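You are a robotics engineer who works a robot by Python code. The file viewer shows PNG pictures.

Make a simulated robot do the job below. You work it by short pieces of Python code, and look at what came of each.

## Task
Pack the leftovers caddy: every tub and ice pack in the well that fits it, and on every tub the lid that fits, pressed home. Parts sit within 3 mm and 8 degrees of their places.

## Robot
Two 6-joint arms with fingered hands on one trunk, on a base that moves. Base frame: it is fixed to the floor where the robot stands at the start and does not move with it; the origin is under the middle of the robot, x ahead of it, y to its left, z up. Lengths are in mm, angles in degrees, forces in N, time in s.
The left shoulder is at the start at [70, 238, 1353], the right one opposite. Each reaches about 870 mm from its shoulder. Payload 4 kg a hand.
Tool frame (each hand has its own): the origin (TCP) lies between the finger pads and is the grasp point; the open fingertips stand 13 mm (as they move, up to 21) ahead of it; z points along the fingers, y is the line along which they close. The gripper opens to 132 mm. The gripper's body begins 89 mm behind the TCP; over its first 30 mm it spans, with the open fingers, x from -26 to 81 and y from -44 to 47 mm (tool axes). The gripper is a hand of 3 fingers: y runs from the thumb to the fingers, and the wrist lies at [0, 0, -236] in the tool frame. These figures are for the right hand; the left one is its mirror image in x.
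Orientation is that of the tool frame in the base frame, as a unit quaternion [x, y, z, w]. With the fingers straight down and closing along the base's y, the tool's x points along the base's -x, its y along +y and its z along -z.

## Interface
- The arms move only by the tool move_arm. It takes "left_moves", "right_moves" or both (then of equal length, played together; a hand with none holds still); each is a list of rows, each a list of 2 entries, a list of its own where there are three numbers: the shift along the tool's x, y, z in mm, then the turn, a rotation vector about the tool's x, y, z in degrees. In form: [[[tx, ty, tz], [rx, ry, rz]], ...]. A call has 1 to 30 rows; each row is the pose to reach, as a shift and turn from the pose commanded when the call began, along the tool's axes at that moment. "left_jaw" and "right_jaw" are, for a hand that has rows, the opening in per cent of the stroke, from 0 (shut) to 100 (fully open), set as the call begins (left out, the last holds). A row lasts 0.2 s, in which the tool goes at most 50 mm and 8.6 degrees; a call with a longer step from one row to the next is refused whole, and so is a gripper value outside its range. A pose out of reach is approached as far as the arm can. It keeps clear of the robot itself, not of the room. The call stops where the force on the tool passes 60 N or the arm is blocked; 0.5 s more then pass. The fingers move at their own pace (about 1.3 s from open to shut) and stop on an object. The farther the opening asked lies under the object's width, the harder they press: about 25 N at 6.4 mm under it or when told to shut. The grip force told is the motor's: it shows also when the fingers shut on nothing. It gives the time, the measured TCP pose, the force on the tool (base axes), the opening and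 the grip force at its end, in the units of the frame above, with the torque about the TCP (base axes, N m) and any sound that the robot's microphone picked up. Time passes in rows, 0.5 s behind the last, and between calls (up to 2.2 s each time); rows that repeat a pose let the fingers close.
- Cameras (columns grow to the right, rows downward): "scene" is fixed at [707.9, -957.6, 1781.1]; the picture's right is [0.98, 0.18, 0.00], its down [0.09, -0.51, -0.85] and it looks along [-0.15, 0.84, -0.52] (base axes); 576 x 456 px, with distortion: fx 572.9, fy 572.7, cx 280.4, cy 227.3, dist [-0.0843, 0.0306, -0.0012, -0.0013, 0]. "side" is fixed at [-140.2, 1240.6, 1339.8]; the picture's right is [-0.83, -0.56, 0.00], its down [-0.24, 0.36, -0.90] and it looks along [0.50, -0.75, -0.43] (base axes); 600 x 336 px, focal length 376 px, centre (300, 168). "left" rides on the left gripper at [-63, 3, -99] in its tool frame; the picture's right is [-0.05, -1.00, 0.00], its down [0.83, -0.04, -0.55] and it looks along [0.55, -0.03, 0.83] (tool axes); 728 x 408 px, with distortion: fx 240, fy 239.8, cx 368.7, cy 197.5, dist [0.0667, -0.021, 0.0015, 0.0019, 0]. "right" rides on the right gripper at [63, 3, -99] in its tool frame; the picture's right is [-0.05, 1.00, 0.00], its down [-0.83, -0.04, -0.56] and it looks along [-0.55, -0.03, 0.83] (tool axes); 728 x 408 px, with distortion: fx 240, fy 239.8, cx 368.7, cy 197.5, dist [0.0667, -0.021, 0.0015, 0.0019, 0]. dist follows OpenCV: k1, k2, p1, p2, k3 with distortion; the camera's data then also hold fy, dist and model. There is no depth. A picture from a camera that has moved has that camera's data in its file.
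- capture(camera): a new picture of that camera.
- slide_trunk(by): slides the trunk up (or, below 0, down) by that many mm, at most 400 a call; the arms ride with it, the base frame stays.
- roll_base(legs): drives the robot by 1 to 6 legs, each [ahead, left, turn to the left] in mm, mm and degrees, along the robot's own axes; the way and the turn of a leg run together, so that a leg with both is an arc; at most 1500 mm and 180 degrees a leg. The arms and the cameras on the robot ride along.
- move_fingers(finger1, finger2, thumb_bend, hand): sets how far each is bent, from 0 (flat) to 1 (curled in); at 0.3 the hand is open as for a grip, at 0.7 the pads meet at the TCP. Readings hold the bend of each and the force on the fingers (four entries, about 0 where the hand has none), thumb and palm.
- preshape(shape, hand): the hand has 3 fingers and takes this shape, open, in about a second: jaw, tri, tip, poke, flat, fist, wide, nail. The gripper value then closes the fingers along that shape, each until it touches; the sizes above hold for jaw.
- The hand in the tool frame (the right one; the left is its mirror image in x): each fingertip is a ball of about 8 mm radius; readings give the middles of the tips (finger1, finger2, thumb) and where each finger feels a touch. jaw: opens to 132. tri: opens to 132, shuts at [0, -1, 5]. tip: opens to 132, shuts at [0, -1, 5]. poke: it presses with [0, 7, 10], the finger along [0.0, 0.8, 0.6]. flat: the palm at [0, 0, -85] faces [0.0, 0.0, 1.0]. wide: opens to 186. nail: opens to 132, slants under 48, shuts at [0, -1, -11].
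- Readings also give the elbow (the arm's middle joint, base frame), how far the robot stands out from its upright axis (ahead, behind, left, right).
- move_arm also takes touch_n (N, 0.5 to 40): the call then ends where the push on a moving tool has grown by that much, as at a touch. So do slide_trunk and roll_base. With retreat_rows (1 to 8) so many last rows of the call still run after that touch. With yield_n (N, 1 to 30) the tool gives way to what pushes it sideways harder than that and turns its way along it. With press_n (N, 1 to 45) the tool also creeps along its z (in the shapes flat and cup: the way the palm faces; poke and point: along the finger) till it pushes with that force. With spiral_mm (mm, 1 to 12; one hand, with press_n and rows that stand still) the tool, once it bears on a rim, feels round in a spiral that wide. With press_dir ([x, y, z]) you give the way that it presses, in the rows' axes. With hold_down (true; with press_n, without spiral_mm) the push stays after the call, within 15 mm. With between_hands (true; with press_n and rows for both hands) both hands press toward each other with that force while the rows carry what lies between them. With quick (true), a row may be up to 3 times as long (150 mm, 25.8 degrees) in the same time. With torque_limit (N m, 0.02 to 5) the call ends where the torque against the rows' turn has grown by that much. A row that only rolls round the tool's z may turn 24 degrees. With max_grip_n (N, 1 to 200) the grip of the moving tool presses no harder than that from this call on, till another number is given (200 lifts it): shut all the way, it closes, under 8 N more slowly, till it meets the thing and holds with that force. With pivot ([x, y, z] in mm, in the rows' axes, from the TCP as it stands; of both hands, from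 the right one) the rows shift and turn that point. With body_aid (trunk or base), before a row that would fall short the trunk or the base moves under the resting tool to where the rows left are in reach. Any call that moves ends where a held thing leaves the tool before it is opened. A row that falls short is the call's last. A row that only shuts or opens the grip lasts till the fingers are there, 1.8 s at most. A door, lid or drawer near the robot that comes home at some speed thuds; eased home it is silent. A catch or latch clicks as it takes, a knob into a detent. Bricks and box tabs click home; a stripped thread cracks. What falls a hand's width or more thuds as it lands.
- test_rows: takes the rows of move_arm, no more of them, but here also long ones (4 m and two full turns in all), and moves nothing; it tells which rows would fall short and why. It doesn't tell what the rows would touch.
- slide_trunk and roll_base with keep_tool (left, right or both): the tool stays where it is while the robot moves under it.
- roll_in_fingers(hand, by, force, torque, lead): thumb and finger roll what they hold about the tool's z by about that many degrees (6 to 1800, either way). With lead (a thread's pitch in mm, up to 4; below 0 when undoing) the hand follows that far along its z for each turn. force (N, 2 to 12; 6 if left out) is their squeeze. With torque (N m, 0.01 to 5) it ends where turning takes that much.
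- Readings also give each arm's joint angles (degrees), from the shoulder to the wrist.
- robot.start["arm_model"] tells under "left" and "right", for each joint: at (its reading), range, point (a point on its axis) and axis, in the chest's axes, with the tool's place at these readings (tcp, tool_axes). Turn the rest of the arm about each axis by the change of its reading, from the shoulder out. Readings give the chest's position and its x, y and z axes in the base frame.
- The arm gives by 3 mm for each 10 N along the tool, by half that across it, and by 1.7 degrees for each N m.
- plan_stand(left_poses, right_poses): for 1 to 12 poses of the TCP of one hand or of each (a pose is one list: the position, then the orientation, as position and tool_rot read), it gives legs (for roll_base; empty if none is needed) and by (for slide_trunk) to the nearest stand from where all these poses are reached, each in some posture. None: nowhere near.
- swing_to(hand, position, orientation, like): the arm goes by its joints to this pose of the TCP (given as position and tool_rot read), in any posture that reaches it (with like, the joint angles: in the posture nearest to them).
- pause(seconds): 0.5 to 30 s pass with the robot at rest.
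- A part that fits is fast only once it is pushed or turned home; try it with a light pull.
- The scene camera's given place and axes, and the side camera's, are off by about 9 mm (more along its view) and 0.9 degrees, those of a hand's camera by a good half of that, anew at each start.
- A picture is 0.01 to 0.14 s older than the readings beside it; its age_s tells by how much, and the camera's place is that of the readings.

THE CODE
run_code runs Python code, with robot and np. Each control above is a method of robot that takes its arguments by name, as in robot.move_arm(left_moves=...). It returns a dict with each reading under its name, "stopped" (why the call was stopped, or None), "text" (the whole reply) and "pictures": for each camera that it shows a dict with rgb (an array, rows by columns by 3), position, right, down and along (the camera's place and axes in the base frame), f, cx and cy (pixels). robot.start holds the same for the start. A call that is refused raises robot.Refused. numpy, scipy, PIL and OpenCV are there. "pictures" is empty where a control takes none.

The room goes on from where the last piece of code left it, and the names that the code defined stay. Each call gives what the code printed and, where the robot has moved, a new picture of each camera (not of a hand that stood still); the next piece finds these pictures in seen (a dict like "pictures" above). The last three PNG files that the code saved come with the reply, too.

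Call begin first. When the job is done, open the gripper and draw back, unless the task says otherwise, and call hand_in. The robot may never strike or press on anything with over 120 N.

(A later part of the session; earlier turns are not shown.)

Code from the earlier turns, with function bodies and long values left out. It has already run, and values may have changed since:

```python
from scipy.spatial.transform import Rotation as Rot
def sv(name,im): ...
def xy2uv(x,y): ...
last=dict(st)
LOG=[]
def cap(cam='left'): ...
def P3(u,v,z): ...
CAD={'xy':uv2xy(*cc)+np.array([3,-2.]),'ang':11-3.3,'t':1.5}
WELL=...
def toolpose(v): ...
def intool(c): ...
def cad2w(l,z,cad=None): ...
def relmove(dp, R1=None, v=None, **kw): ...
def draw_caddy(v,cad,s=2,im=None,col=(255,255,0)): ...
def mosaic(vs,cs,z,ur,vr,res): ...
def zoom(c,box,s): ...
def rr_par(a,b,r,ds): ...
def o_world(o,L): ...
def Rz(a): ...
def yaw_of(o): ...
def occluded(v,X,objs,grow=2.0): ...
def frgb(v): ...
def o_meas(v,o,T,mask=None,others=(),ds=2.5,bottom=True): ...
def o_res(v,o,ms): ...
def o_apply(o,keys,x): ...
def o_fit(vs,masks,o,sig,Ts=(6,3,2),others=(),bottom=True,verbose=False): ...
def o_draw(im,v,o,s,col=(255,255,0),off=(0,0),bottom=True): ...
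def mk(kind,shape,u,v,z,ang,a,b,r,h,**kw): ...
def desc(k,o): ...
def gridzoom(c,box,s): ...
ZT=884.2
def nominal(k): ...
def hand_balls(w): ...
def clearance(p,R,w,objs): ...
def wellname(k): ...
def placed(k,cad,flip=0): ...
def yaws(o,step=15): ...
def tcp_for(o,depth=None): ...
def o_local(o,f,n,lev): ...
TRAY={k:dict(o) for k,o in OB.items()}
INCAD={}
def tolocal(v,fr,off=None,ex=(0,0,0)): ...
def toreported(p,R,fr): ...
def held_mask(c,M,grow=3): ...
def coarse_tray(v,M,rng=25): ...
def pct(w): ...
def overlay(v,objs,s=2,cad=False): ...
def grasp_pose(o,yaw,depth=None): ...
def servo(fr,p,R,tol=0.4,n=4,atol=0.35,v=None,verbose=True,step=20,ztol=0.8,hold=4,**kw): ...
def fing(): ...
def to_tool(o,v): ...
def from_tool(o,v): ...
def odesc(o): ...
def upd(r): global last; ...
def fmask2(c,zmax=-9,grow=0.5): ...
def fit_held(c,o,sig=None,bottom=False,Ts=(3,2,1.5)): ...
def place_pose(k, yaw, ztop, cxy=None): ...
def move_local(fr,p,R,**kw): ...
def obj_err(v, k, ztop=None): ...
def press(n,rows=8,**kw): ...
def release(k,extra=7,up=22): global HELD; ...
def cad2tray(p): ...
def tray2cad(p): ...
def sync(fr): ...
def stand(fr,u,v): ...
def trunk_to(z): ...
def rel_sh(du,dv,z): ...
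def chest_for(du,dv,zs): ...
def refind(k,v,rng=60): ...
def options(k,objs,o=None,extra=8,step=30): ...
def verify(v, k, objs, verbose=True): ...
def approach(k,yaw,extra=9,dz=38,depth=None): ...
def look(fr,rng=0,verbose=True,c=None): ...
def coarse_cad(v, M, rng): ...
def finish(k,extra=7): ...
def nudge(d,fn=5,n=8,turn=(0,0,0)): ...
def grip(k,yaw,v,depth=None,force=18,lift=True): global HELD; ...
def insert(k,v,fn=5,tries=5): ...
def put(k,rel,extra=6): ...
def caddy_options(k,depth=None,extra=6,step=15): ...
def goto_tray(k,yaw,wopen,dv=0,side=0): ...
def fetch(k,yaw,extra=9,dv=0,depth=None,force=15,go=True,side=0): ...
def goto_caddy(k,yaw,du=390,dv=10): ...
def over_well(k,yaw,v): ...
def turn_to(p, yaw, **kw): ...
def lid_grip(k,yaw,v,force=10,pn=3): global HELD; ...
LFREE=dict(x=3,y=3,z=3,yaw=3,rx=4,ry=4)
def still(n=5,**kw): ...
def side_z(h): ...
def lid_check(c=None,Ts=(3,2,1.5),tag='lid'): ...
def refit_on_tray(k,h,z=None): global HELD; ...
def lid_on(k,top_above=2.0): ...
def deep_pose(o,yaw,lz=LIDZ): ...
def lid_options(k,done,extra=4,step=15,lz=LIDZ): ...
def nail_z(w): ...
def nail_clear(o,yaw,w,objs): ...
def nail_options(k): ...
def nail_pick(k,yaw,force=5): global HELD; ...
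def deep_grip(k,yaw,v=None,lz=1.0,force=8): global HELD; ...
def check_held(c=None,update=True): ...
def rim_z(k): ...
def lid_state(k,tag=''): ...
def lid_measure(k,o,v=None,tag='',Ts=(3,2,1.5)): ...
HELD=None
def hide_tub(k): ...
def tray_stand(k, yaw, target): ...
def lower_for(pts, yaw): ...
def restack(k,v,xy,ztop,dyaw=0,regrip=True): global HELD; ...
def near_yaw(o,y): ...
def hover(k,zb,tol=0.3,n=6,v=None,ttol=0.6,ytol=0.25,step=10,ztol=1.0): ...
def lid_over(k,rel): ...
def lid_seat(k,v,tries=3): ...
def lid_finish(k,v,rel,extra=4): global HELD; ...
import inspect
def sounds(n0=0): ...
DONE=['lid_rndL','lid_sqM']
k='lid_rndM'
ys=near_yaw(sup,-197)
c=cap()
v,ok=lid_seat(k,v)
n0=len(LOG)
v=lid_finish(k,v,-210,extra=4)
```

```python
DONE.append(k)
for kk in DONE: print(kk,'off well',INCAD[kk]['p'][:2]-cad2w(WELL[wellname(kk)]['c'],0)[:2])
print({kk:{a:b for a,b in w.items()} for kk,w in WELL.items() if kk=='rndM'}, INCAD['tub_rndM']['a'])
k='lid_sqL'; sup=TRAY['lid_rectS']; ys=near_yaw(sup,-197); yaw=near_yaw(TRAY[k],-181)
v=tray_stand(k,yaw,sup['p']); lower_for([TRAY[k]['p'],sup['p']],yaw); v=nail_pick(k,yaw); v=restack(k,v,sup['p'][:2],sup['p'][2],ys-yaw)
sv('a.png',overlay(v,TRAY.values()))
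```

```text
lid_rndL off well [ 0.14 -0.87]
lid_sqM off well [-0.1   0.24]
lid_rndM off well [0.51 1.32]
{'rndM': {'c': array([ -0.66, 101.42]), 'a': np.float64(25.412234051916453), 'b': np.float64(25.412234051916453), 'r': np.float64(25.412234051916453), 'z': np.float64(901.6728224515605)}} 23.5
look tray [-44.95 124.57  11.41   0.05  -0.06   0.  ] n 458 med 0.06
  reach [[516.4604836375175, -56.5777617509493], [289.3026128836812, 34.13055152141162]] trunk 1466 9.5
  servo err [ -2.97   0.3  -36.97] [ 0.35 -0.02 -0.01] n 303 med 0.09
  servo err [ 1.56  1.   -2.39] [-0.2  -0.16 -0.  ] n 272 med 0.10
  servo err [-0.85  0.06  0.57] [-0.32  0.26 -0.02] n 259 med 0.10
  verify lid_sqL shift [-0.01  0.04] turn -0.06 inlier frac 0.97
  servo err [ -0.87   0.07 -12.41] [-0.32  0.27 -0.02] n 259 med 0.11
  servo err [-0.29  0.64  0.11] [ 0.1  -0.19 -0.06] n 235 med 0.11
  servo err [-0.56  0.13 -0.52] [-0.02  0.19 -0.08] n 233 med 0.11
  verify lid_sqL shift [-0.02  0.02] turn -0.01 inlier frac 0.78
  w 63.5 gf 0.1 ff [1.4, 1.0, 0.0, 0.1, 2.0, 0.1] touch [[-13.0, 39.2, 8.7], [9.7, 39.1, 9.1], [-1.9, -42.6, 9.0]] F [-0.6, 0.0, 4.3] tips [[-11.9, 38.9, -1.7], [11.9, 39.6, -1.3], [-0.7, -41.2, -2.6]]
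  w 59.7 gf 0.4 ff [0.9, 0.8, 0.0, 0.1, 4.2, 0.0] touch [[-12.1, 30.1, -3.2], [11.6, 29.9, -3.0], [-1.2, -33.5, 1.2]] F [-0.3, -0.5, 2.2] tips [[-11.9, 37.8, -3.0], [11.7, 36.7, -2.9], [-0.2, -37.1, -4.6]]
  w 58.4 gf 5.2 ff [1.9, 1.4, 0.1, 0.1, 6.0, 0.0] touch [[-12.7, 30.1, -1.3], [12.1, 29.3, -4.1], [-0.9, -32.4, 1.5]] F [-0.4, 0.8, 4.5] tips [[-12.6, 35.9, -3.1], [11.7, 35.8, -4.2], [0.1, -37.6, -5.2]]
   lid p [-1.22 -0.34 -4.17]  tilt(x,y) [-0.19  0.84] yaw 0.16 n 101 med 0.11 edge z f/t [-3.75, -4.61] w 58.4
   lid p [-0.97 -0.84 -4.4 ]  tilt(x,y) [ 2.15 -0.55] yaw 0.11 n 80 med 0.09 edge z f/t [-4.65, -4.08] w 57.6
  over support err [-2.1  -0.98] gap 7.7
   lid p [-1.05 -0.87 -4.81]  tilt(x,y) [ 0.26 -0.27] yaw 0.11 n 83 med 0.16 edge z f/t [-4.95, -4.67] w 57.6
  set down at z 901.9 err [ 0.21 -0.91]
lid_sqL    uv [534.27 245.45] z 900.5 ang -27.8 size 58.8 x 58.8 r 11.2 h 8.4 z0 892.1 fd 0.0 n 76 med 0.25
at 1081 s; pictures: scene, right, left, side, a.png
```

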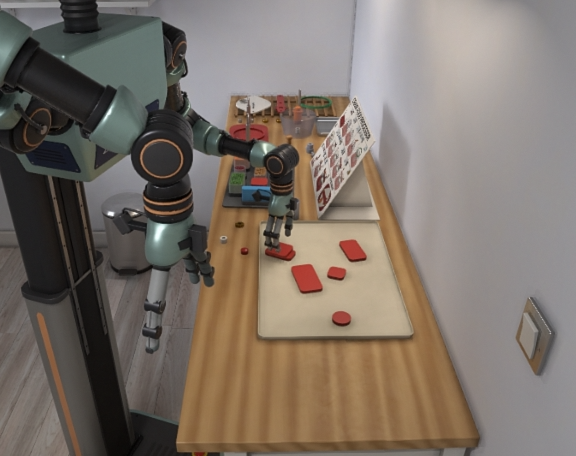

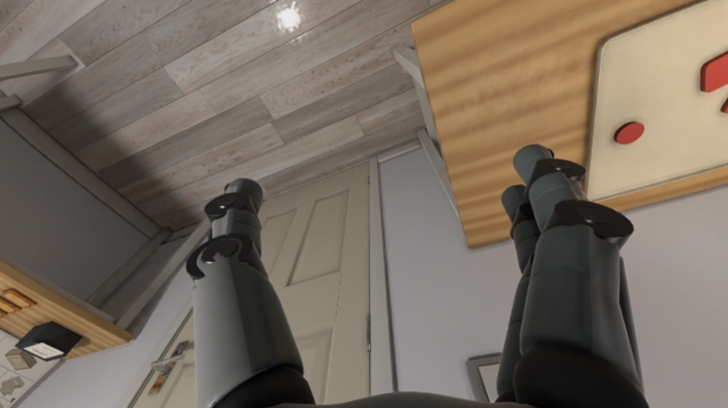

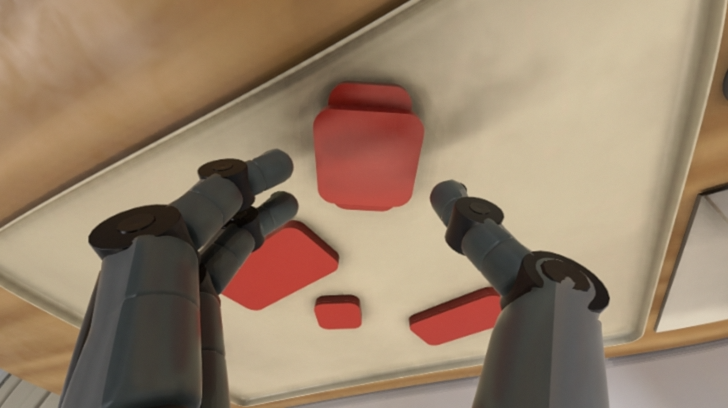

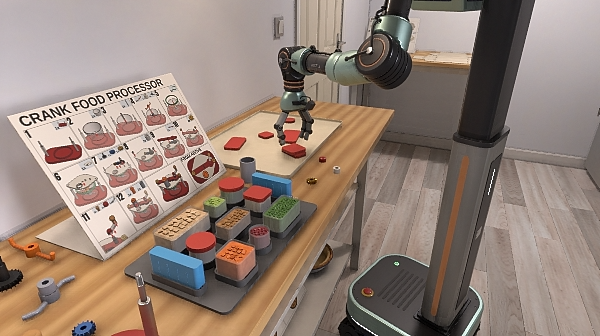

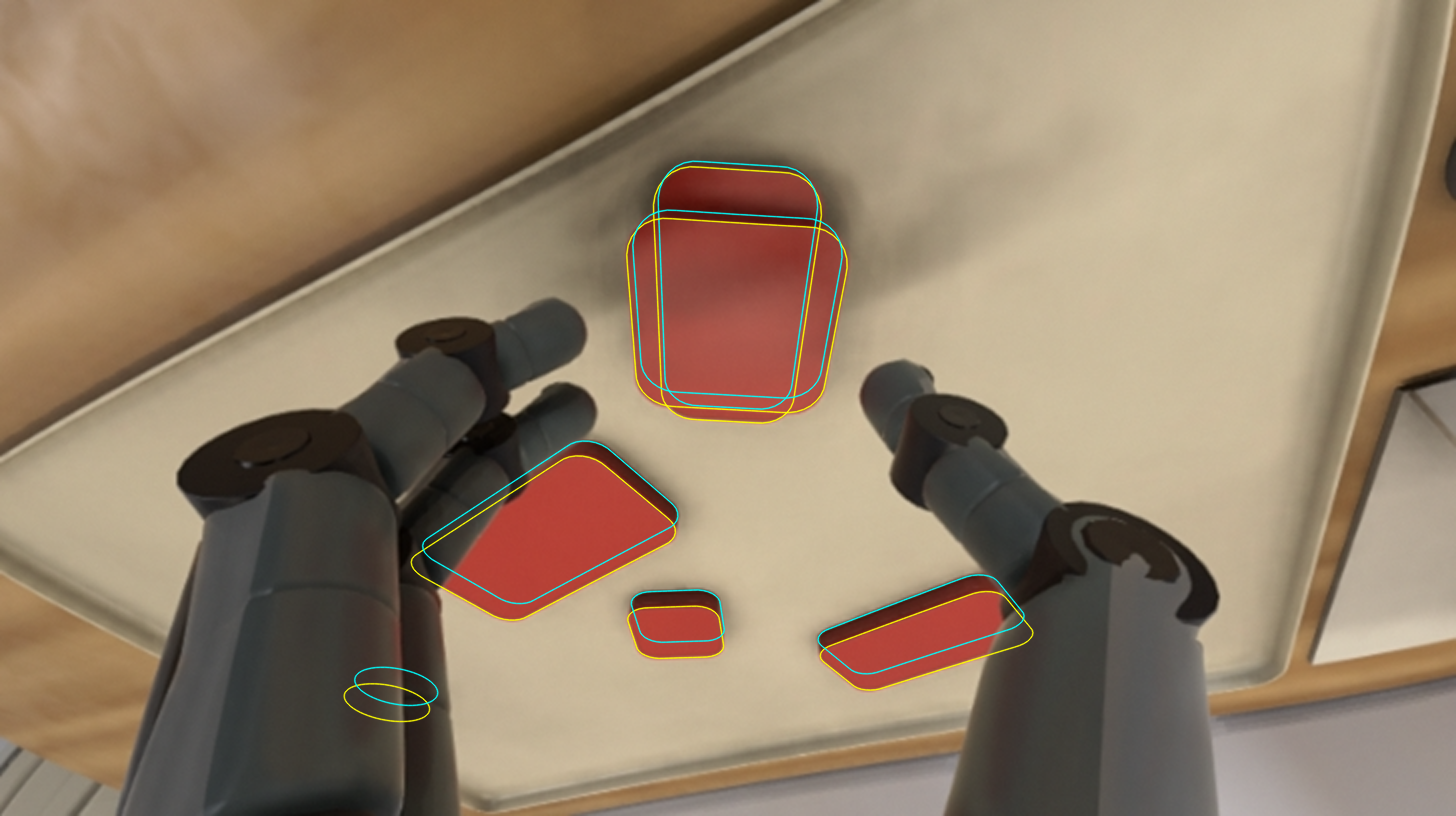

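```python
deep_grip(k,ys,v,lz=1.5)
c=cap(); sv('a.png',zoom(c,(230,60,500,300),3))
```

```text
servo err [ -0.82   1.76 -13.23] [0.26 0.38 0.26] n 396 med 0.13
  servo err [0.26 1.29 0.08] [ 0.35 -0.12  0.23] n 391 med 0.15
  servo err [-0.03 -0.76 -0.39] [-0.21 -0.3  -0.28] n 390 med 0.13
  verify lid_sqL shift [ 0.07 -0.18] turn -0.06 inlier frac 0.72
  servo err [ -0.03  -0.76 -18.39] [-0.21 -0.3  -0.28] n 390 med 0.13
  servo err [-0.42 -1.25 -1.58] [-0.37 -0.05  0.14] n 373 med 0.12
  servo err [-0.19  0.04 -0.01] [0.13 0.03 0.12] n 363 med 0.13
  w 54.9 gf 8.3 ff [3.5, 3.4, 0.1, 0.0, 7.0, 0.0] touch [[-11.6, 29.1, 5.6], [12.1, 29.2, 4.8], [0.0, -29.8, 2.6]] F [0.6, -0.4, -0.3] tips [[-11.8, 34.9, 5.3], [12.4, 35.3, 4.7], [0.3, -36.1, 3.0]]
   lid p [-0.6  -0.3  -0.65]  tilt(x,y) [-0.11  0.44] yaw 0.06 n 87 med 0.15 edge z f/t [-0.42, -0.87] w 54.9
   lid p [-0.61 -0.27 -0.58]  tilt(x,y) [0.07 0.51] yaw 0.11 n 85 med 0.10 edge z f/t [-0.32, -0.85] w 54.9
at 1089 s; pictures: scene, left, side, a.png
```

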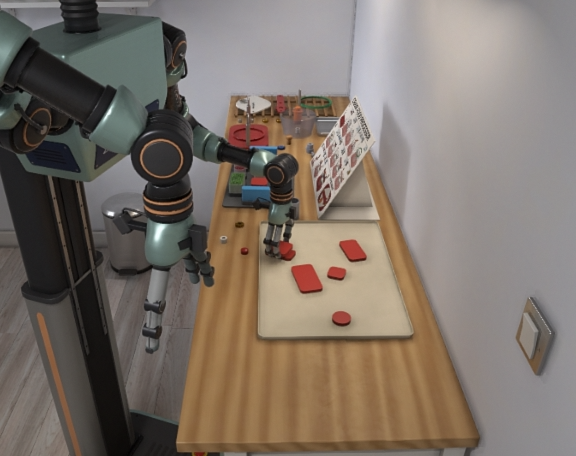

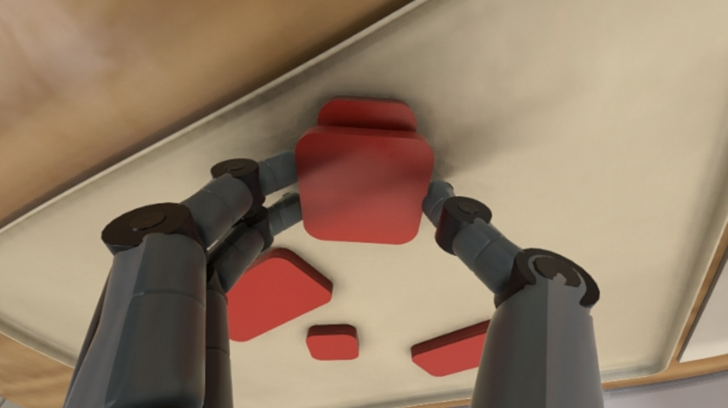

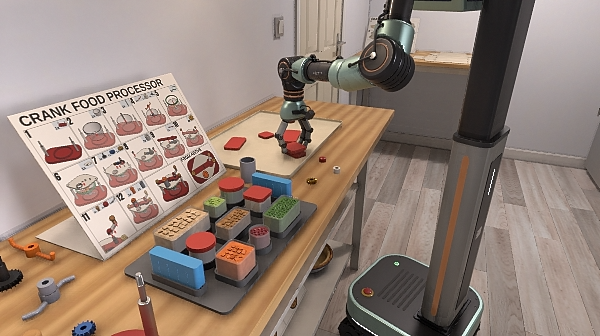

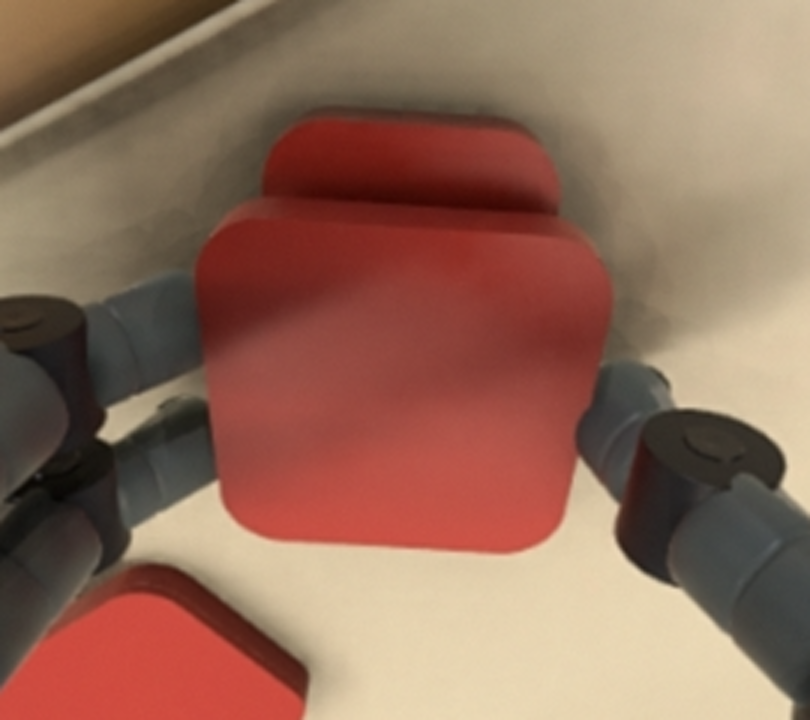

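```python
v=lid_over(k,-180)
v,ok=lid_seat(k,v); print(ok)
sv('a.png',zoom(v['c'],(180,40,600,340),2))
```

```text
lid p [-0.77 -0.31 -0.81]  tilt(x,y) [-0.3   0.73] yaw 0.02 n 82 med 0.06 edge z f/t [-0.44, -1.19] w 54.9
look cad [-134.74   60.63   12.2    -0.38   -0.01   -0.  ] n 453 med 0.09
  clearance (12.9, 'tub_rndS')
  hover err [-0.    0.97] zb 976.00 [0.07 0.33 0.18] n 444 med 0.08
  hover err [-1.01 -0.32] zb 957.84 [-0.12  0.55  0.1 ] n 403 med 0.09
  hover err [1.66 0.54] zb 958.11 [-0.51  3.98  0.11] n 407 med 0.08
  hover err [-1.38  0.19] zb 957.48 [-0.68  0.34  0.06] n 404 med 0.08
  hover err [-1.38  0.19] zb 957.48 [-0.69  0.34  0.06] n 404 med 0.08
  hover err [ 0.56 -0.28] zb 939.45 [-0.61 -0.79  0.03] n 378 med 0.07
  hover err [ 0.51 -0.38] zb 939.50 [-0.63 -0.76  0.03] n 381 med 0.08
  hover err [ 0.5  -0.35] zb 939.46 [-0.56 -0.76  0.05] n 377 med 0.08
  hover err [-0.17  0.08] zb 939.26 [-0.96  1.21 -0.06] n 374 med 0.08
  hover err [0.84 0.34] zb 939.59 [-0.02  0.09 -0.2 ] n 385 med 0.09
  hover err [-0.31  0.63] zb 939.35 [0.2  0.31 0.11] n 384 med 0.08
  hover err [-0.15  0.05] zb 939.53 [0.11 0.2  0.07] n 384 med 0.08
   3N err [0.82 0.02] top-rim 6.55 tilt/turn [-0.26 -1.27 -0.24] edge z [-1.26, -2.56] F [-0.2, 0.24, 1.14] [-0.5, 0.5, 3.1] T [0.07, 0.03, -0.03] gf 8.0 n 77
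   3N err [0.13 0.13] top-rim 6.46 tilt/turn [ 0.07 -1.11  0.12] edge z [-1.43, -2.41] F [-0.79, 0.03, 2.95] [-0.4, 1.0, 2.9] T [0.06, 0.04, 0.01] gf 8.5 n 74
   3N err [ 0.18 -0.01] top-rim 6.21 tilt/turn [ 0.17 -0.75  0.36] edge z [-1.4, -2.19] F [-0.46, -0.22, 2.42] [-1.4, 0.3, 2.2] T [-0.02, -0.02, 0.01] gf 7.6 n 75
False
at 1117 s; pictures: scene, right, left, side, a.png
```

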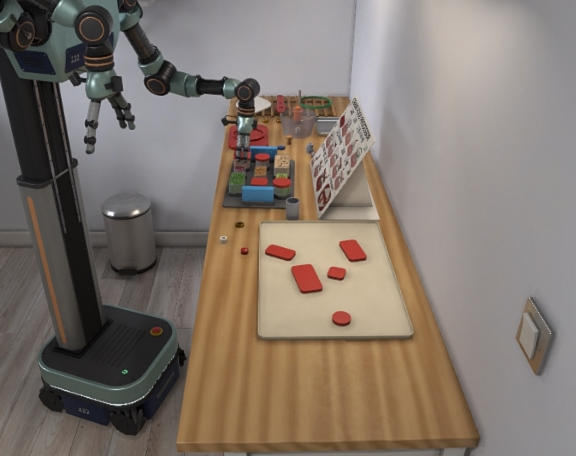

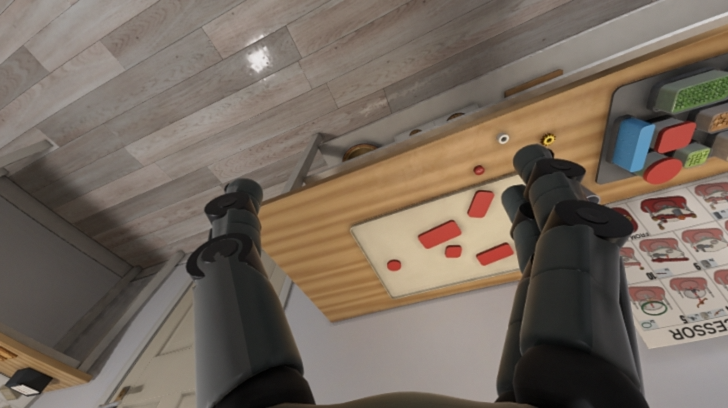

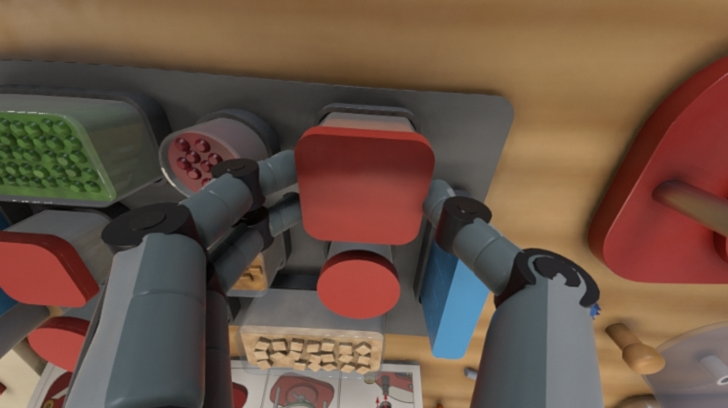

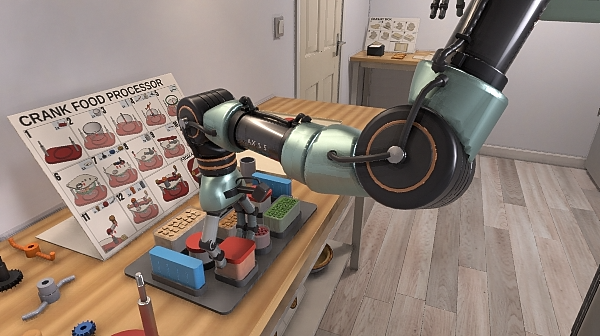

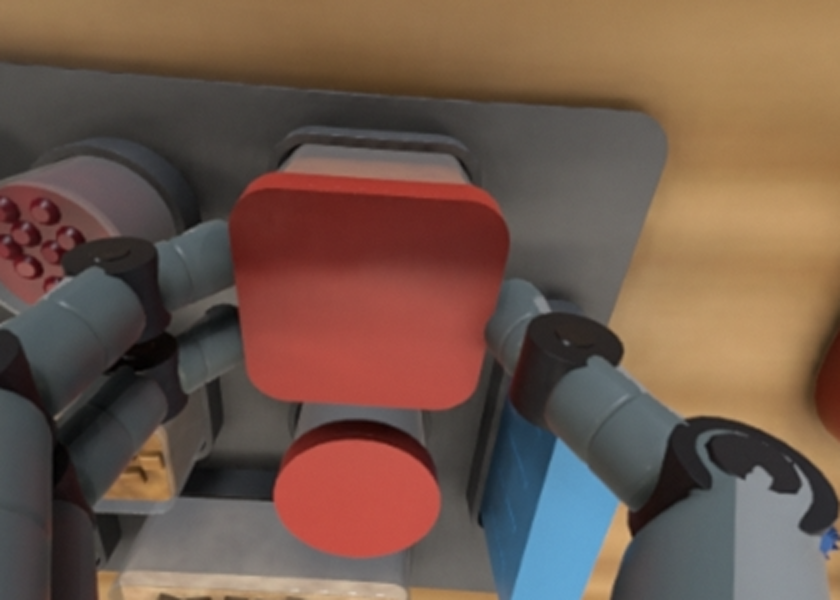

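```python
im=overlay(v,[INCAD['tub_sqL'],from_tool(HELD['o'],v)],s=4)
sv('a.png',im[240:1100,1000:1950])
cs=cap('side'); sv('b.png',zoom(cs,(190,215,290,295),9))
desc('tub',INCAD['tub_sqL']); print(cad2w(WELL['sqL']['c'],0), WELL['sqL'], CAD['ang'], HELD['ang'])
fing(); print(last['left_joint angles'])
print(v['c']['tp'], toolpose(v)[0])
for l in LOG[-12:]: print(l.get('left_position'),l.get('left_wrist_force'),l.get('left_finger forces'))
```

```text
tub        uv [402.53 796.79] z 937.5 ang -2.4 size 54.0 x 54.0 r 8.6 h 48.0 z0 889.5 fd 4.7 n 384 med 0.14
[243.42 858.56   0.  ] {'c': array([-72.81, 101.46]), 'a': np.float64(28.961941069377822), 'b': np.float64(28.914253798333153), 'r': np.float64(10.467112323087479), 'z': np.float64(901.6728224515605)} 8.214030567392228 8.564963622433506
  w 54.8 gf 7.6 ff [3.9, 3.4, 0.0, 0.1, 7.1, 0.1] touch [[-12.0, 28.9, 5.2], [11.7, 28.2, 4.7], [-0.9, -30.1, 2.4]] F [-1.4, 0.3, 2.2] tips [[-11.8, 34.9, 5.3], [12.4, 35.3, 4.7], [0.3, -36.1, 3.0]]
[5.3, 24.4, 0.0, 86.4, 26.5, -96.7, -74.6]
[385.  788.4 939.7] [246.43 859.07 940.78]
None None None
[385.0, 786.6, 946.2] [-0.5, 0.5, 0.4] [3.5, 3.5, 0.0, 0.1, 6.8, 0.0]
None None None
[385.5, 787.6, 947.2] [0.1, 0.6, 0.6] [3.4, 3.4, 0.0, 0.1, 6.8, 0.0]
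None None None
[384.5, 788.4, 939.8] [-0.5, 0.5, 3.1] [3.7, 3.3, 0.0, 0.0, 7.3, 0.0]
None None None
[385.0, 788.2, 939.7] [-0.4, 1.0, 2.9] [3.9, 3.5, 0.0, 0.0, 7.2, 0.0]
None None None
[385.0, 788.4, 939.7] [-1.4, 0.3, 2.2] [3.9, 3.4, 0.0, 0.1, 7.1, 0.1]
None None None
None None None
at 1117 s; pictures: a.png, b.png
```

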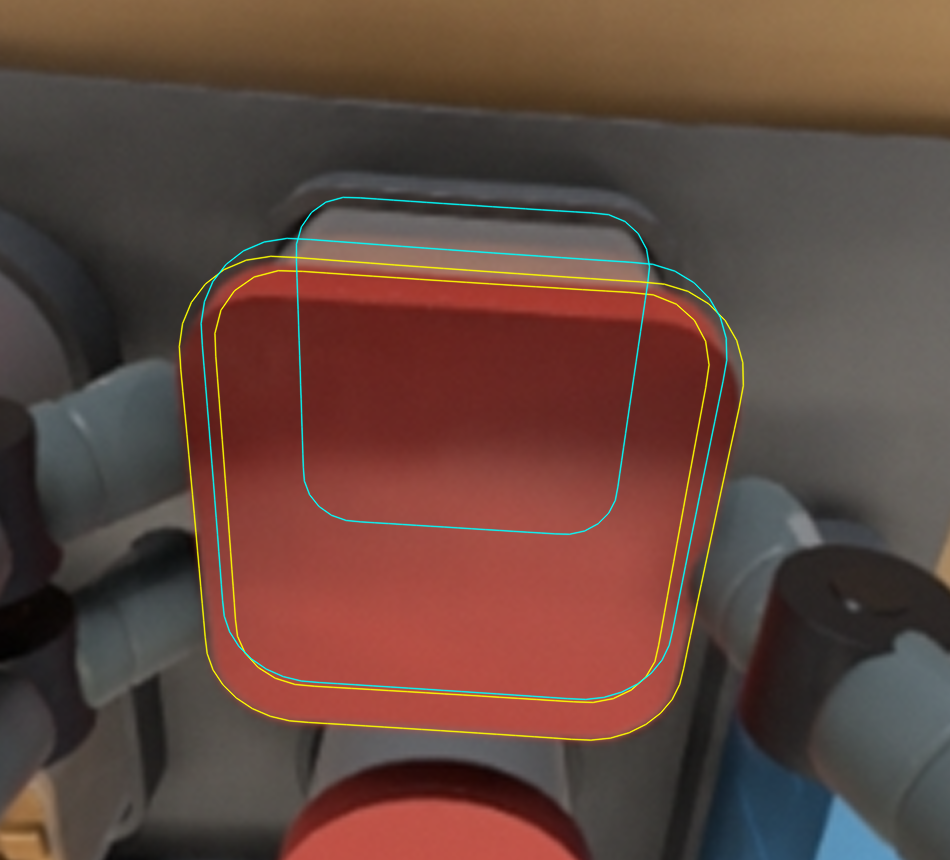

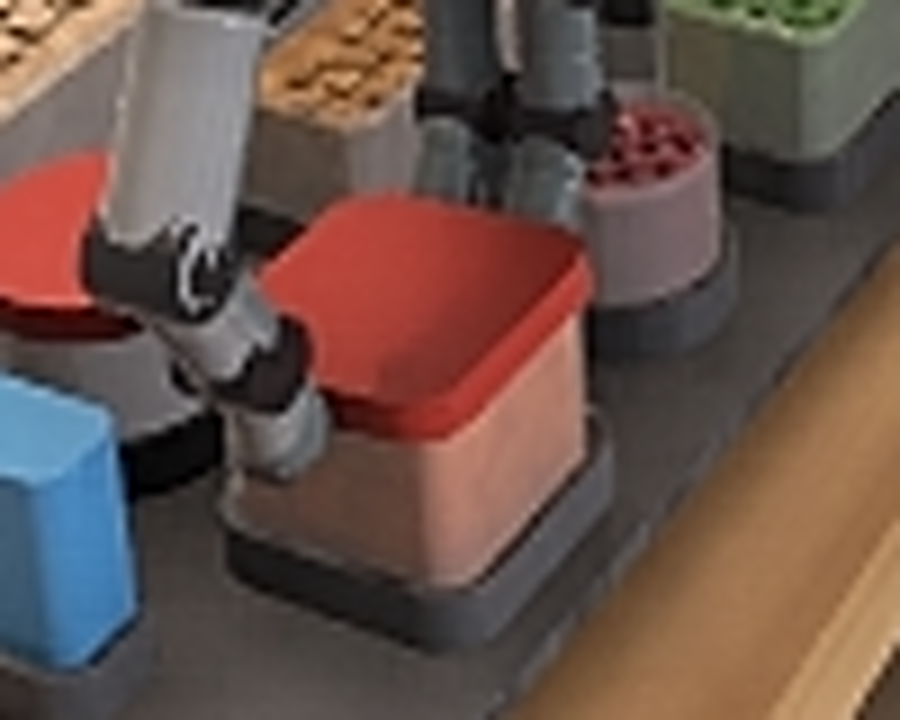

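```python
print(LFREE, odesc(HELD['o']))
```

```text
{'x': 3, 'y': 3, 'z': 3, 'yaw': 3, 'rx': 4, 'ry': 4} p [-3.53 -0.4  -1.53]  tilt(x,y) [-4.36  0.77] yaw 0.22 n 75 med 0.13
at 1117 s; pictures: none, as the robot has not moved
```

```python
src=inspect.getsource(o_meas).replace("s=np.where(tn,-gr[...,0],np.where((lev==0)[:,None],gr[...,1]*1.0,-ch))","s=np.where(tn,np.abs(gr[...,0])-2.5*np.maximum(0,gr[...,1]-0.45*np.maximum(gr[...,0],0)),np.where((lev==0)[:,None],gr[...,1]*1.0,-ch))")
o_meas_old=o_meas; exec(src); O_MEAS_SRC=src
h0=dict(HELD['o']); h0['p']=np.array([-0.77,-0.31,-1.3]); 
Rl=h0['R']; z=Rl[:,2]; tgt=np.array([0,0.012,np.sign(z[2])]); ax=np.cross(z,tgt); h0['R']=Rot.from_rotvec(ax).as_matrix()@Rl
print(odesc(h0))
h=fit_held(v['c'],h0,LFREE,bottom=True,Ts=(3,2,1.5)); print(odesc(h)); HELD['o']=h
e,z,a,bot=obj_err(v,k); o=from_tool(h,v); print(e,o['p'][2]-rim_z(k),a)
im=overlay(v,[INCAD['tub_sqL'],o],s=4)
sv('a.png',im[240:1100,1000:1950])
```

```text
p [-0.77 -0.31 -1.3 ]  tilt(x,y) [-0.    0.69] yaw 0.17 n 75 med 0.13
p [-0.51 -0.32 -1.38]  tilt(x,y) [1.3  0.95] yaw -0.15 n 102 med 0.14
[-1.97 -0.26] 5.799364869363558 [ 0.82 -6.37  0.08]
at 1117 s; pictures: a.png
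```

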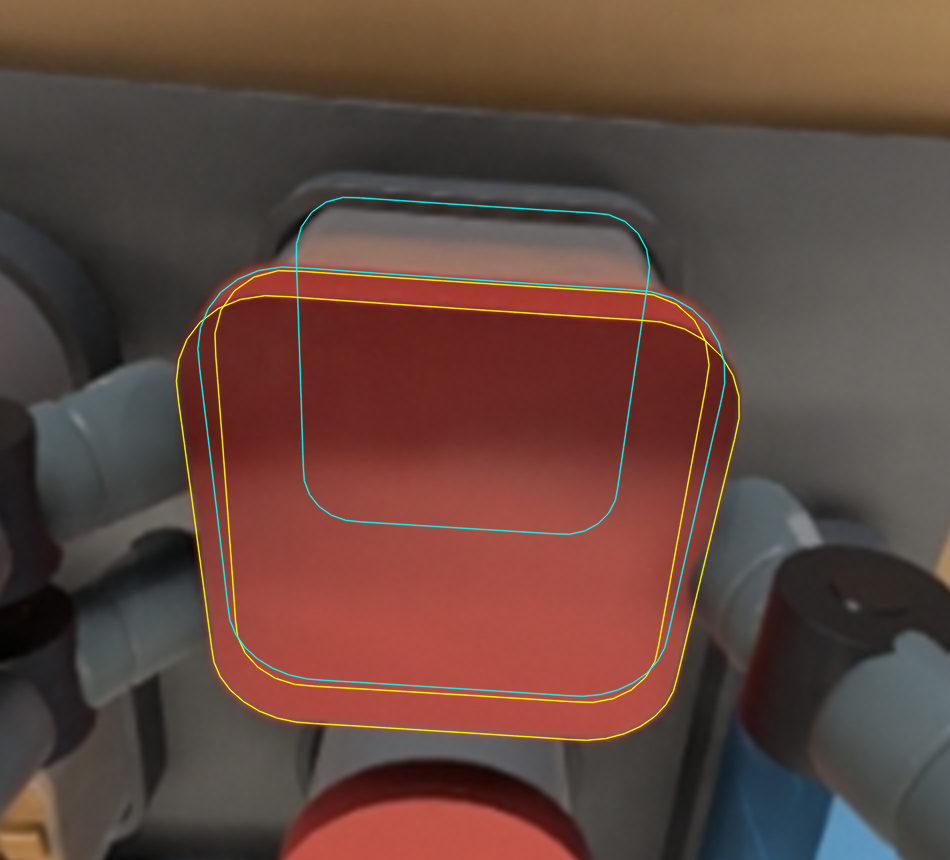

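```python
relmove([0,0,10],step=3,hold=1)
v=hover(k,rim_z(k)+5,step=6,tol=1.0,n=3,ttol=0.9,ytol=0.35,ztol=2)
v=hover(k,rim_z(k)+2.5,v=v,step=6,tol=0.45,n=5,ttol=0.9,ytol=0.35)
print(odesc(HELD['o']))
im=overlay(v,[INCAD['tub_sqL'],from_tool(HELD['o'],v)],s=4)
sv('a.png',im[240:1100,1000:1950])
```

```text
hover err [-2.68 -1.04] zb 942.28 [ 1.08 -5.65  0.19] n 387 med 0.09
  hover err [0.13 0.65] zb 942.56 [ 0.07 -0.47  0.13] n 389 med 0.08
  hover err [0.13 0.65] zb 942.56 [ 0.07 -0.47  0.13] n 389 med 0.08
  hover err [ 0.89 -0.05] zb 938.78 [ 0.1  -0.52  0.18] n 385 med 0.08
  hover err [-0.03  0.29] zb 938.94 [-0.03 -0.17  0.23] n 381 med 0.08
p [-0.7  -0.41 -1.07]  tilt(x,y) [0.3  0.68] yaw 0.07 n 102 med 0.10
at 1123 s; pictures: scene, left, side, a.png
```

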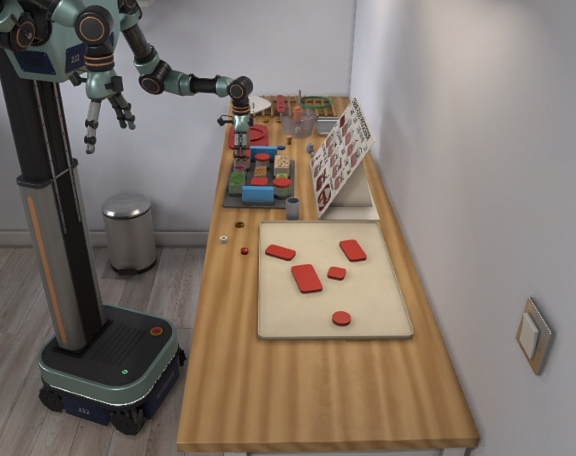

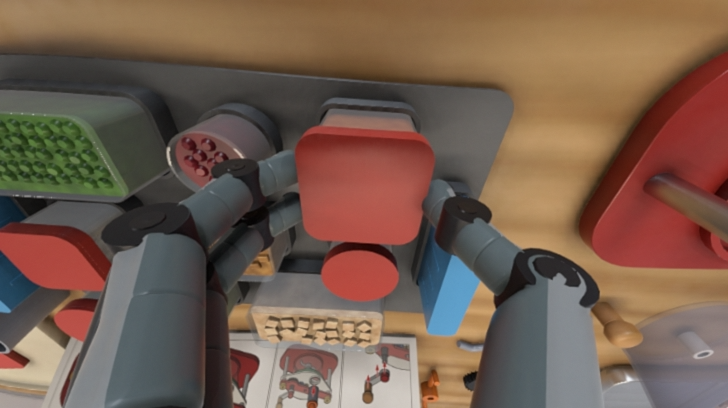

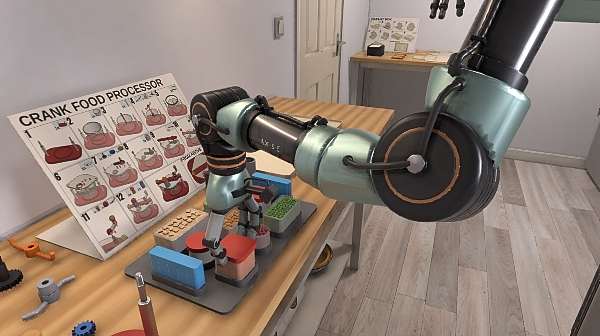

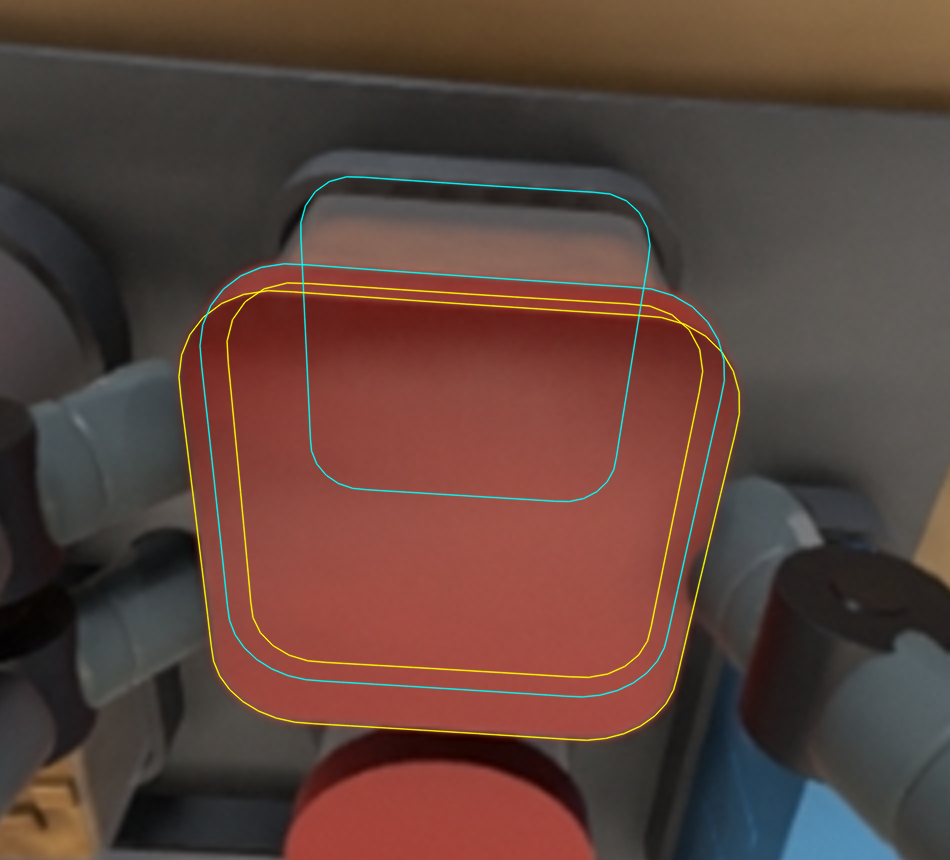

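```python
v,ok=lid_seat(k,v,tries=2); print(ok)
im=overlay(v,[INCAD['tub_sqL'],from_tool(HELD['o'],v)],s=4)
sv('a.png',im[240:1100,1000:1950])
```

```text
3N err [-0.04 -0.1 ] top-rim 4.92 tilt/turn [-0.   -0.06  0.15] edge z [-0.73, -1.38] F [0.28, 0.05, 0.53] [0.0, 0.0, -0.6] T [-0.03, -0.02, -0.02] gf 8.1 n 102
   3N err [ 0.19 -0.13] top-rim 3.29 tilt/turn [-0.12 -0.02  0.09] edge z [-1.07, -1.81] F [-0.08, 0.15, 2.47] [-0.4, -0.1, 3.2] T [0.0, 0.0, 0.0] gf 8.1 n 101
   7N err [ 0.07 -0.03] top-rim 3.12 tilt/turn [-0.12  0.03  0.16] edge z [-1.83, -2.56] F [-0.32, 0.31, 5.7] [-0.1, -0.4, 8.3] T [0.03, 0.02, 0.02] gf 8.1 n 99
True
at 1128 s; pictures: scene, left, side, a.png
```

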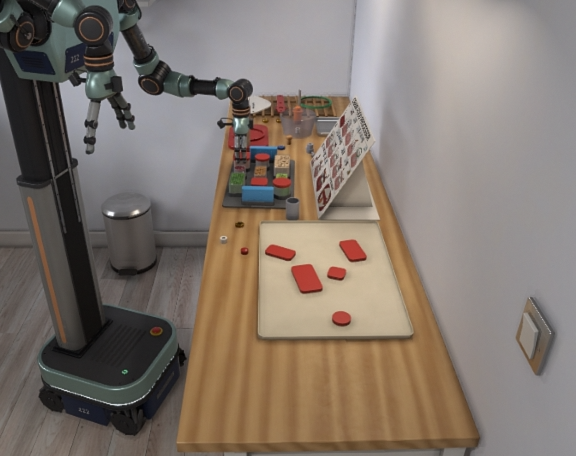

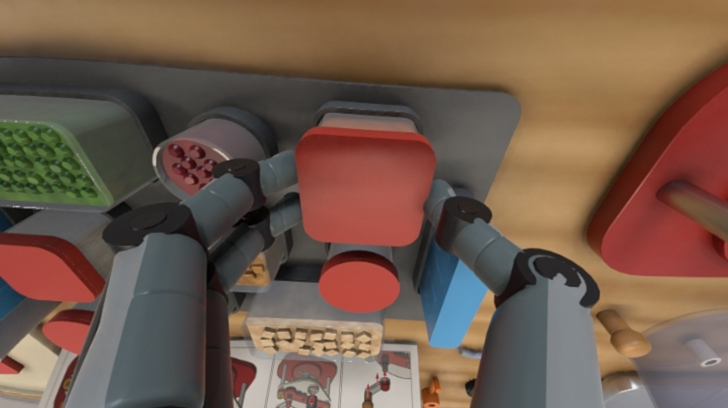

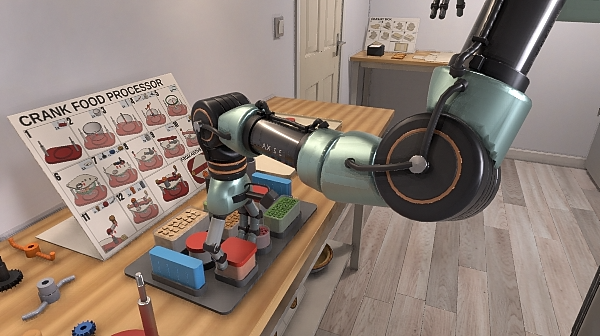

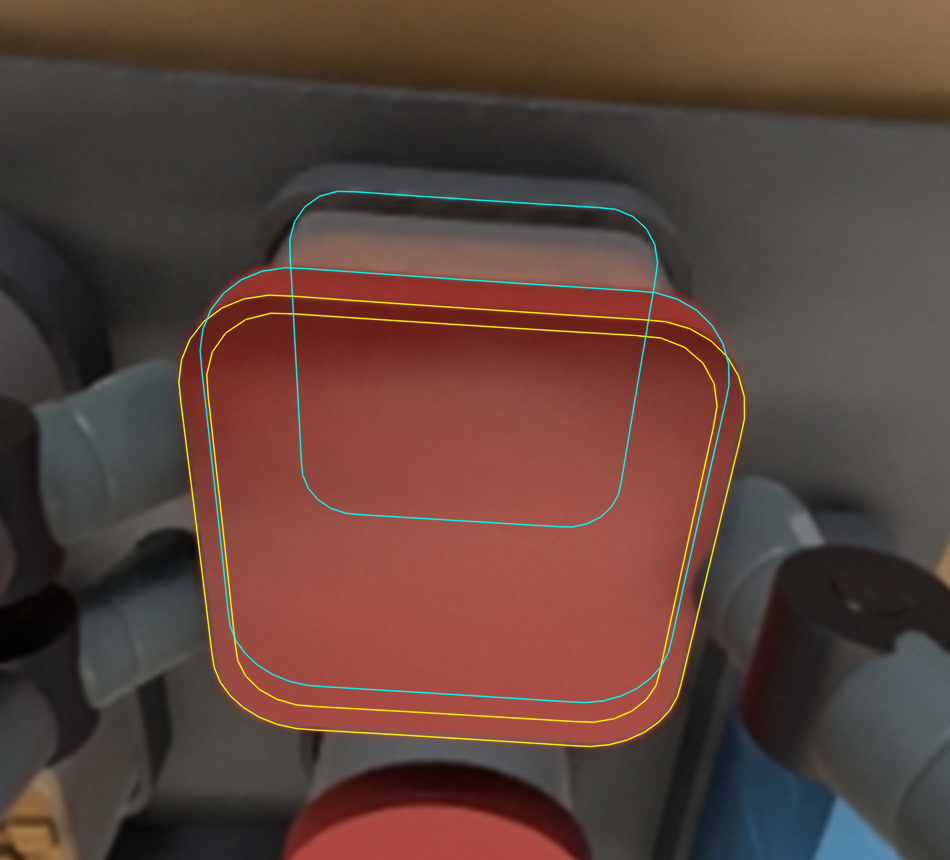

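```python
n0=len(LOG)
v=lid_finish(k,v,-180,extra=4)
sounds(n0); print(n0)
print('off well',INCAD[k]['p'][:2]-cad2w(WELL[wellname(k)]['c'],0)[:2])
sv('a.png',zoom(overlay(v,[INCAD[k]],s=2) if False else v['c'],(180,40,600,340),2))
```

```text
>> heard: snap
   released off tub [0.37 0.97] top-rim 3.35 tilt [-0.23  0.  ] n 91 med 0.07 tcp z 958.24 F [-0.29, -0.02, 0.58] ff [0.1, 0.0, 0.0, 0.0, 0.0, 0.0] w 62.4
   18N at 0 off tub [0.91 0.58] top-rim 3.18 tilt [ 0.16 -0.11] n 64 med 0.09 tcp z 953.89 F [-1.37, 1.09, 15.99] ff [2.9, 3.7, 0.0, 0.0, 10.7, 0.0] w 14.8
   final off tub [0.54 1.04] top-rim 3.42 tilt [-0.31 -0.12] n 102 med 0.06 tcp z 979.84 F [0.08, -0.09, 0.48] ff [0.0, 0.0, 0.0, 0.0, 0.1, 0.0] w 75.3
1188 None heard: snap
1188
off well [0.21 1.44]
at 1141 s; pictures: scene, left, side, a.png
```

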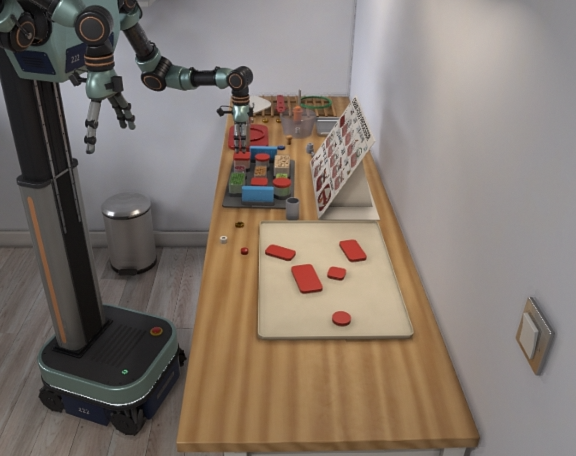

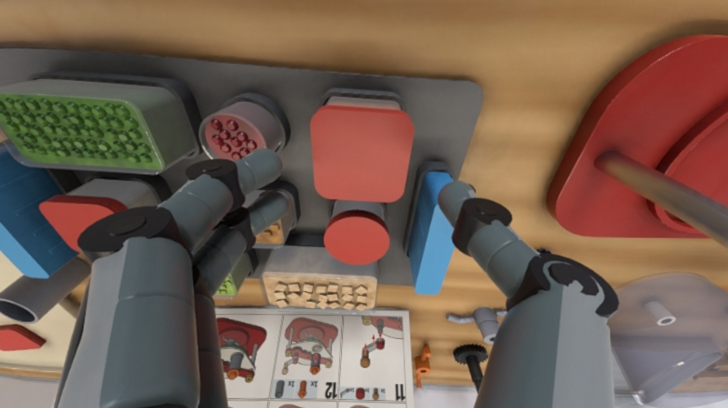

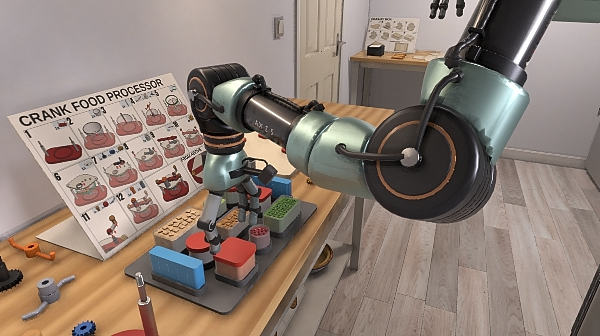

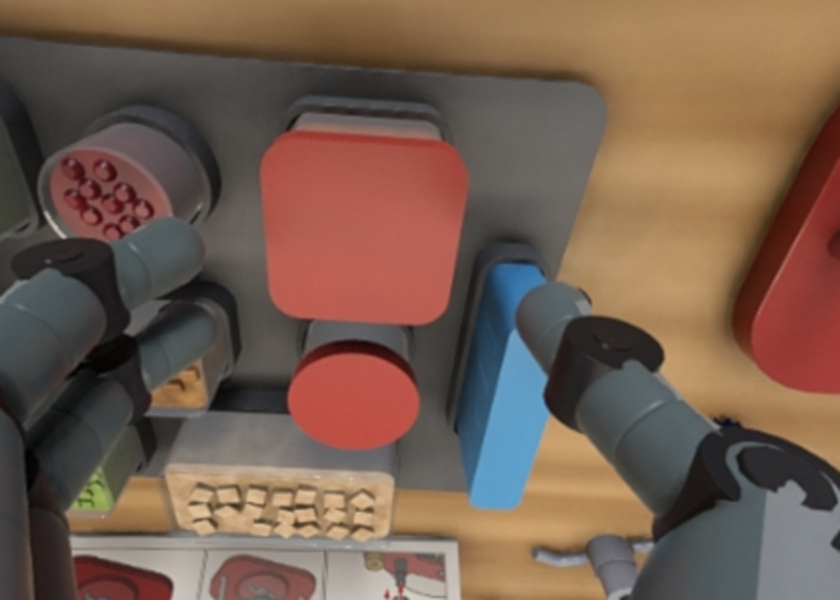

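```python
DONE.append(k)
for kk in ('ice_mid','ice_far'): desc(kk,INCAD[kk])
for kk in TRAY: print(kk,nail_options(kk))
sup=TRAY['lid_rectS']; ys=near_yaw(sup,-197)
ax=np.array([np.cos(np.radians(ys+270)),np.sin(np.radians(ys+270))])
pier=sup['p'][:2]+ax*(22.5+58+22.5); bc=sup['p'][:2]+ax*(22.5+29)
print(xy2uv(*pier),xy2uv(*bc))
o=dict(TRAY['lid_sqS'],p=np.r_[pier,892.5],R=Rz(ys))
oth={kk:oo for kk,oo in TRAY.items() if kk!='lid_sqS'}
for y in (ys,ys+90,ys+180,ys-90): print(round(y,1),nail_clear(o,y,51,oth))
```

```text
ice_mid    uv [463.55 536.04] z 943.4 ang -2.9 size 99.2 x 22.0 r 6.5 h 55.0 z0 888.4 fd 0.0 n 403 med 0.09
ice_far    uv [479.06 856.35] z 943.4 ang -2.1 size 99.2 x 22.0 r 6.5 h 55.0 z0 888.4 fd 0.0 n 330 med 0.10
lid_rectM [(np.float64(-245.4), 52.4, 'lid_sqS'), (np.float64(-65.4), 63.2, 'lid_sqS')]
lid_sqS [(np.float64(-189.4), 9.1, 'lid_rectL'), (np.float64(-99.4), 4.4, 'lid_rectL'), (np.float64(-9.4), 13.9, 'lid_rectM'), (np.float64(80.6), 0.9, 'lid_rectL')]
lid_rectL [(np.float64(-246.9), 4.3, 'lid_sqS'), (np.float64(-66.9), 6.3, 'lid_sqS')]
lid_rndS [(np.float64(-259.0), 84.3, 'lid_rectL'), (np.float64(-229.0), 99, None), (np.float64(-199.0), 83.6, 'lid_rectL'), (np.float64(-169.0), 61.7, 'lid_rectL'), (np.float64(-139.0), 57.3, 'lid_rectL'), (np.float64(-109.0), 71.9, 'lid_rectL'), (np.float64(-79.0), 96.0, 'lid_rectL'), (np.float64(-49.0), 96.0, 'lid_rectL'), (np.float64(-19.0), 72.2, 'lid_rectL'), (np.float64(11.0), 55.7, 'lid_rectL'), (np.float64(41.0), 55.1, 'lid_rectL'), (np.float64(71.0), 63.1, 'lid_rectL')]
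lid_rectS [(np.float64(-196.8), 39.2, 'lid_rectL'), (np.float64(-16.8), 51.0, 'lid_rectL')]
[582.17 335.88] [558.17 290.32]
-196.8 (20.2, 'lid_rectS')
-106.8 (60.1, 'lid_rectS')
-16.8 (20.2, 'lid_rectS')
-286.8 (60.1, 'lid_rectS')
at 1141 s; pictures: none, as the robot has not moved
```

```python
k='lid_sqS'; yaw=near_yaw(TRAY[k],-189)
v=tray_stand(k,yaw,P3(737,336,0)); lower_for([TRAY[k]['p'],pier,TRAY['lid_rectM']['p'],bc],yaw); v=nail_pick(k,yaw)
v=restack(k,v,pier,ZT,ys-yaw,regrip=False)
sv('a.png',overlay(v,TRAY.values()))
```

```text
look tray [-44.07 135.73  12.51   0.48  -0.     0.  ] n 292 med 0.06
  reach [[461.99402208714656, -92.22723503853499], [364.66643913205945, 97.97049995751055], [518.8369893332457, 16.675215733877586], [340.48997721126125, 52.4979951992262]] trunk 1466 9.5
  servo err [ -4.14   3.07 -50.13] [-0.03 -0.01  0.12] n 299 med 0.08
  servo err [ 0.06 -1.8   0.62] [-0.01  0.1   0.13] n 262 med 0.12
  servo err [0.2  0.02 0.77] [-0.03  0.09  0.13] n 251 med 0.12
  verify lid_sqS shift [-0.02  0.05] turn -0.19 inlier frac 0.77
  servo err [  0.19   0.04 -12.23] [-0.03  0.09  0.13] n 252 med 0.12
  servo err [ 1.49 -0.27 -0.73] [-0.07  0.08 -0.42] n 221 med 0.13
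  servo err [-0.48  0.26  0.18] [0.42 0.07 0.1 ] n 207 med 0.12
  verify lid_sqS shift [-0.01  0.04] turn 0.17 inlier frac 0.69
  w 49.3 gf 0.0 ff [0.3, 0.8, 0.0, 0.0, 2.7, 0.0] touch [None, [10.6, 29.2, -1.4], [-1.1, -28.2, -2.1]] F [-0.3, 0.4, 3.6] tips [[-12.1, 32.8, -9.8], [12.1, 31.5, -9.7], [-0.4, -34.4, -11.5]]
  w 43.1 gf 0.3 ff [1.0, 1.0, 0.0, 0.0, 2.1, 0.0] touch [[-11.7, 23.4, -7.7], [11.9, 23.3, -7.0], [-0.2, -26.9, -7.6]] F [0.3, 0.1, 2.3] tips [[-12.4, 28.4, -11.9], [11.7, 29.5, -11.1], [-0.3, -30.9, -12.3]]
  w 42.0 gf 5.0 ff [3.2, 3.4, 0.0, 0.1, 4.2, 0.0] touch [[-12.0, 23.3, -7.8], [11.1, 23.1, -7.9], [0.5, -22.6, -12.4]] F [-0.4, -1.1, 2.4] tips [[-12.4, 28.4, -11.9], [11.7, 29.5, -11.1], [-0.4, -29.9, -11.5]]
   lid p [ -0.32  -0.46 -12.08]  tilt(x,y) [0.35 0.88] yaw 0.22 n 70 med 0.10 edge z f/t [-11.73, -12.42] w 42.0
   lid p [ -0.46  -0.45 -11.11]  tilt(x,y) [-0.96  0.31] yaw 0.49 n 56 med 0.09 edge z f/t [-11.0, -11.24] w 41.2
  over support err [-1.53  0.39] gap 16.8
   lid p [ -0.43  -0.44 -11.44]  tilt(x,y) [0.01 0.28] yaw 0.36 n 64 med 0.08 edge z f/t [-11.33, -11.55] w 41.3
  set down at z 892.8 err [0.1  1.29]
lid_sqS    uv [581.76 334.85] z 892.6 ang -27.6 size 44.9 x 44.9 r 11.0 h 8.4 z0 884.2 fd 0.0 n 79 med 0.09
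at 1171 s; pictures: scene, right, left, side, a.png
```

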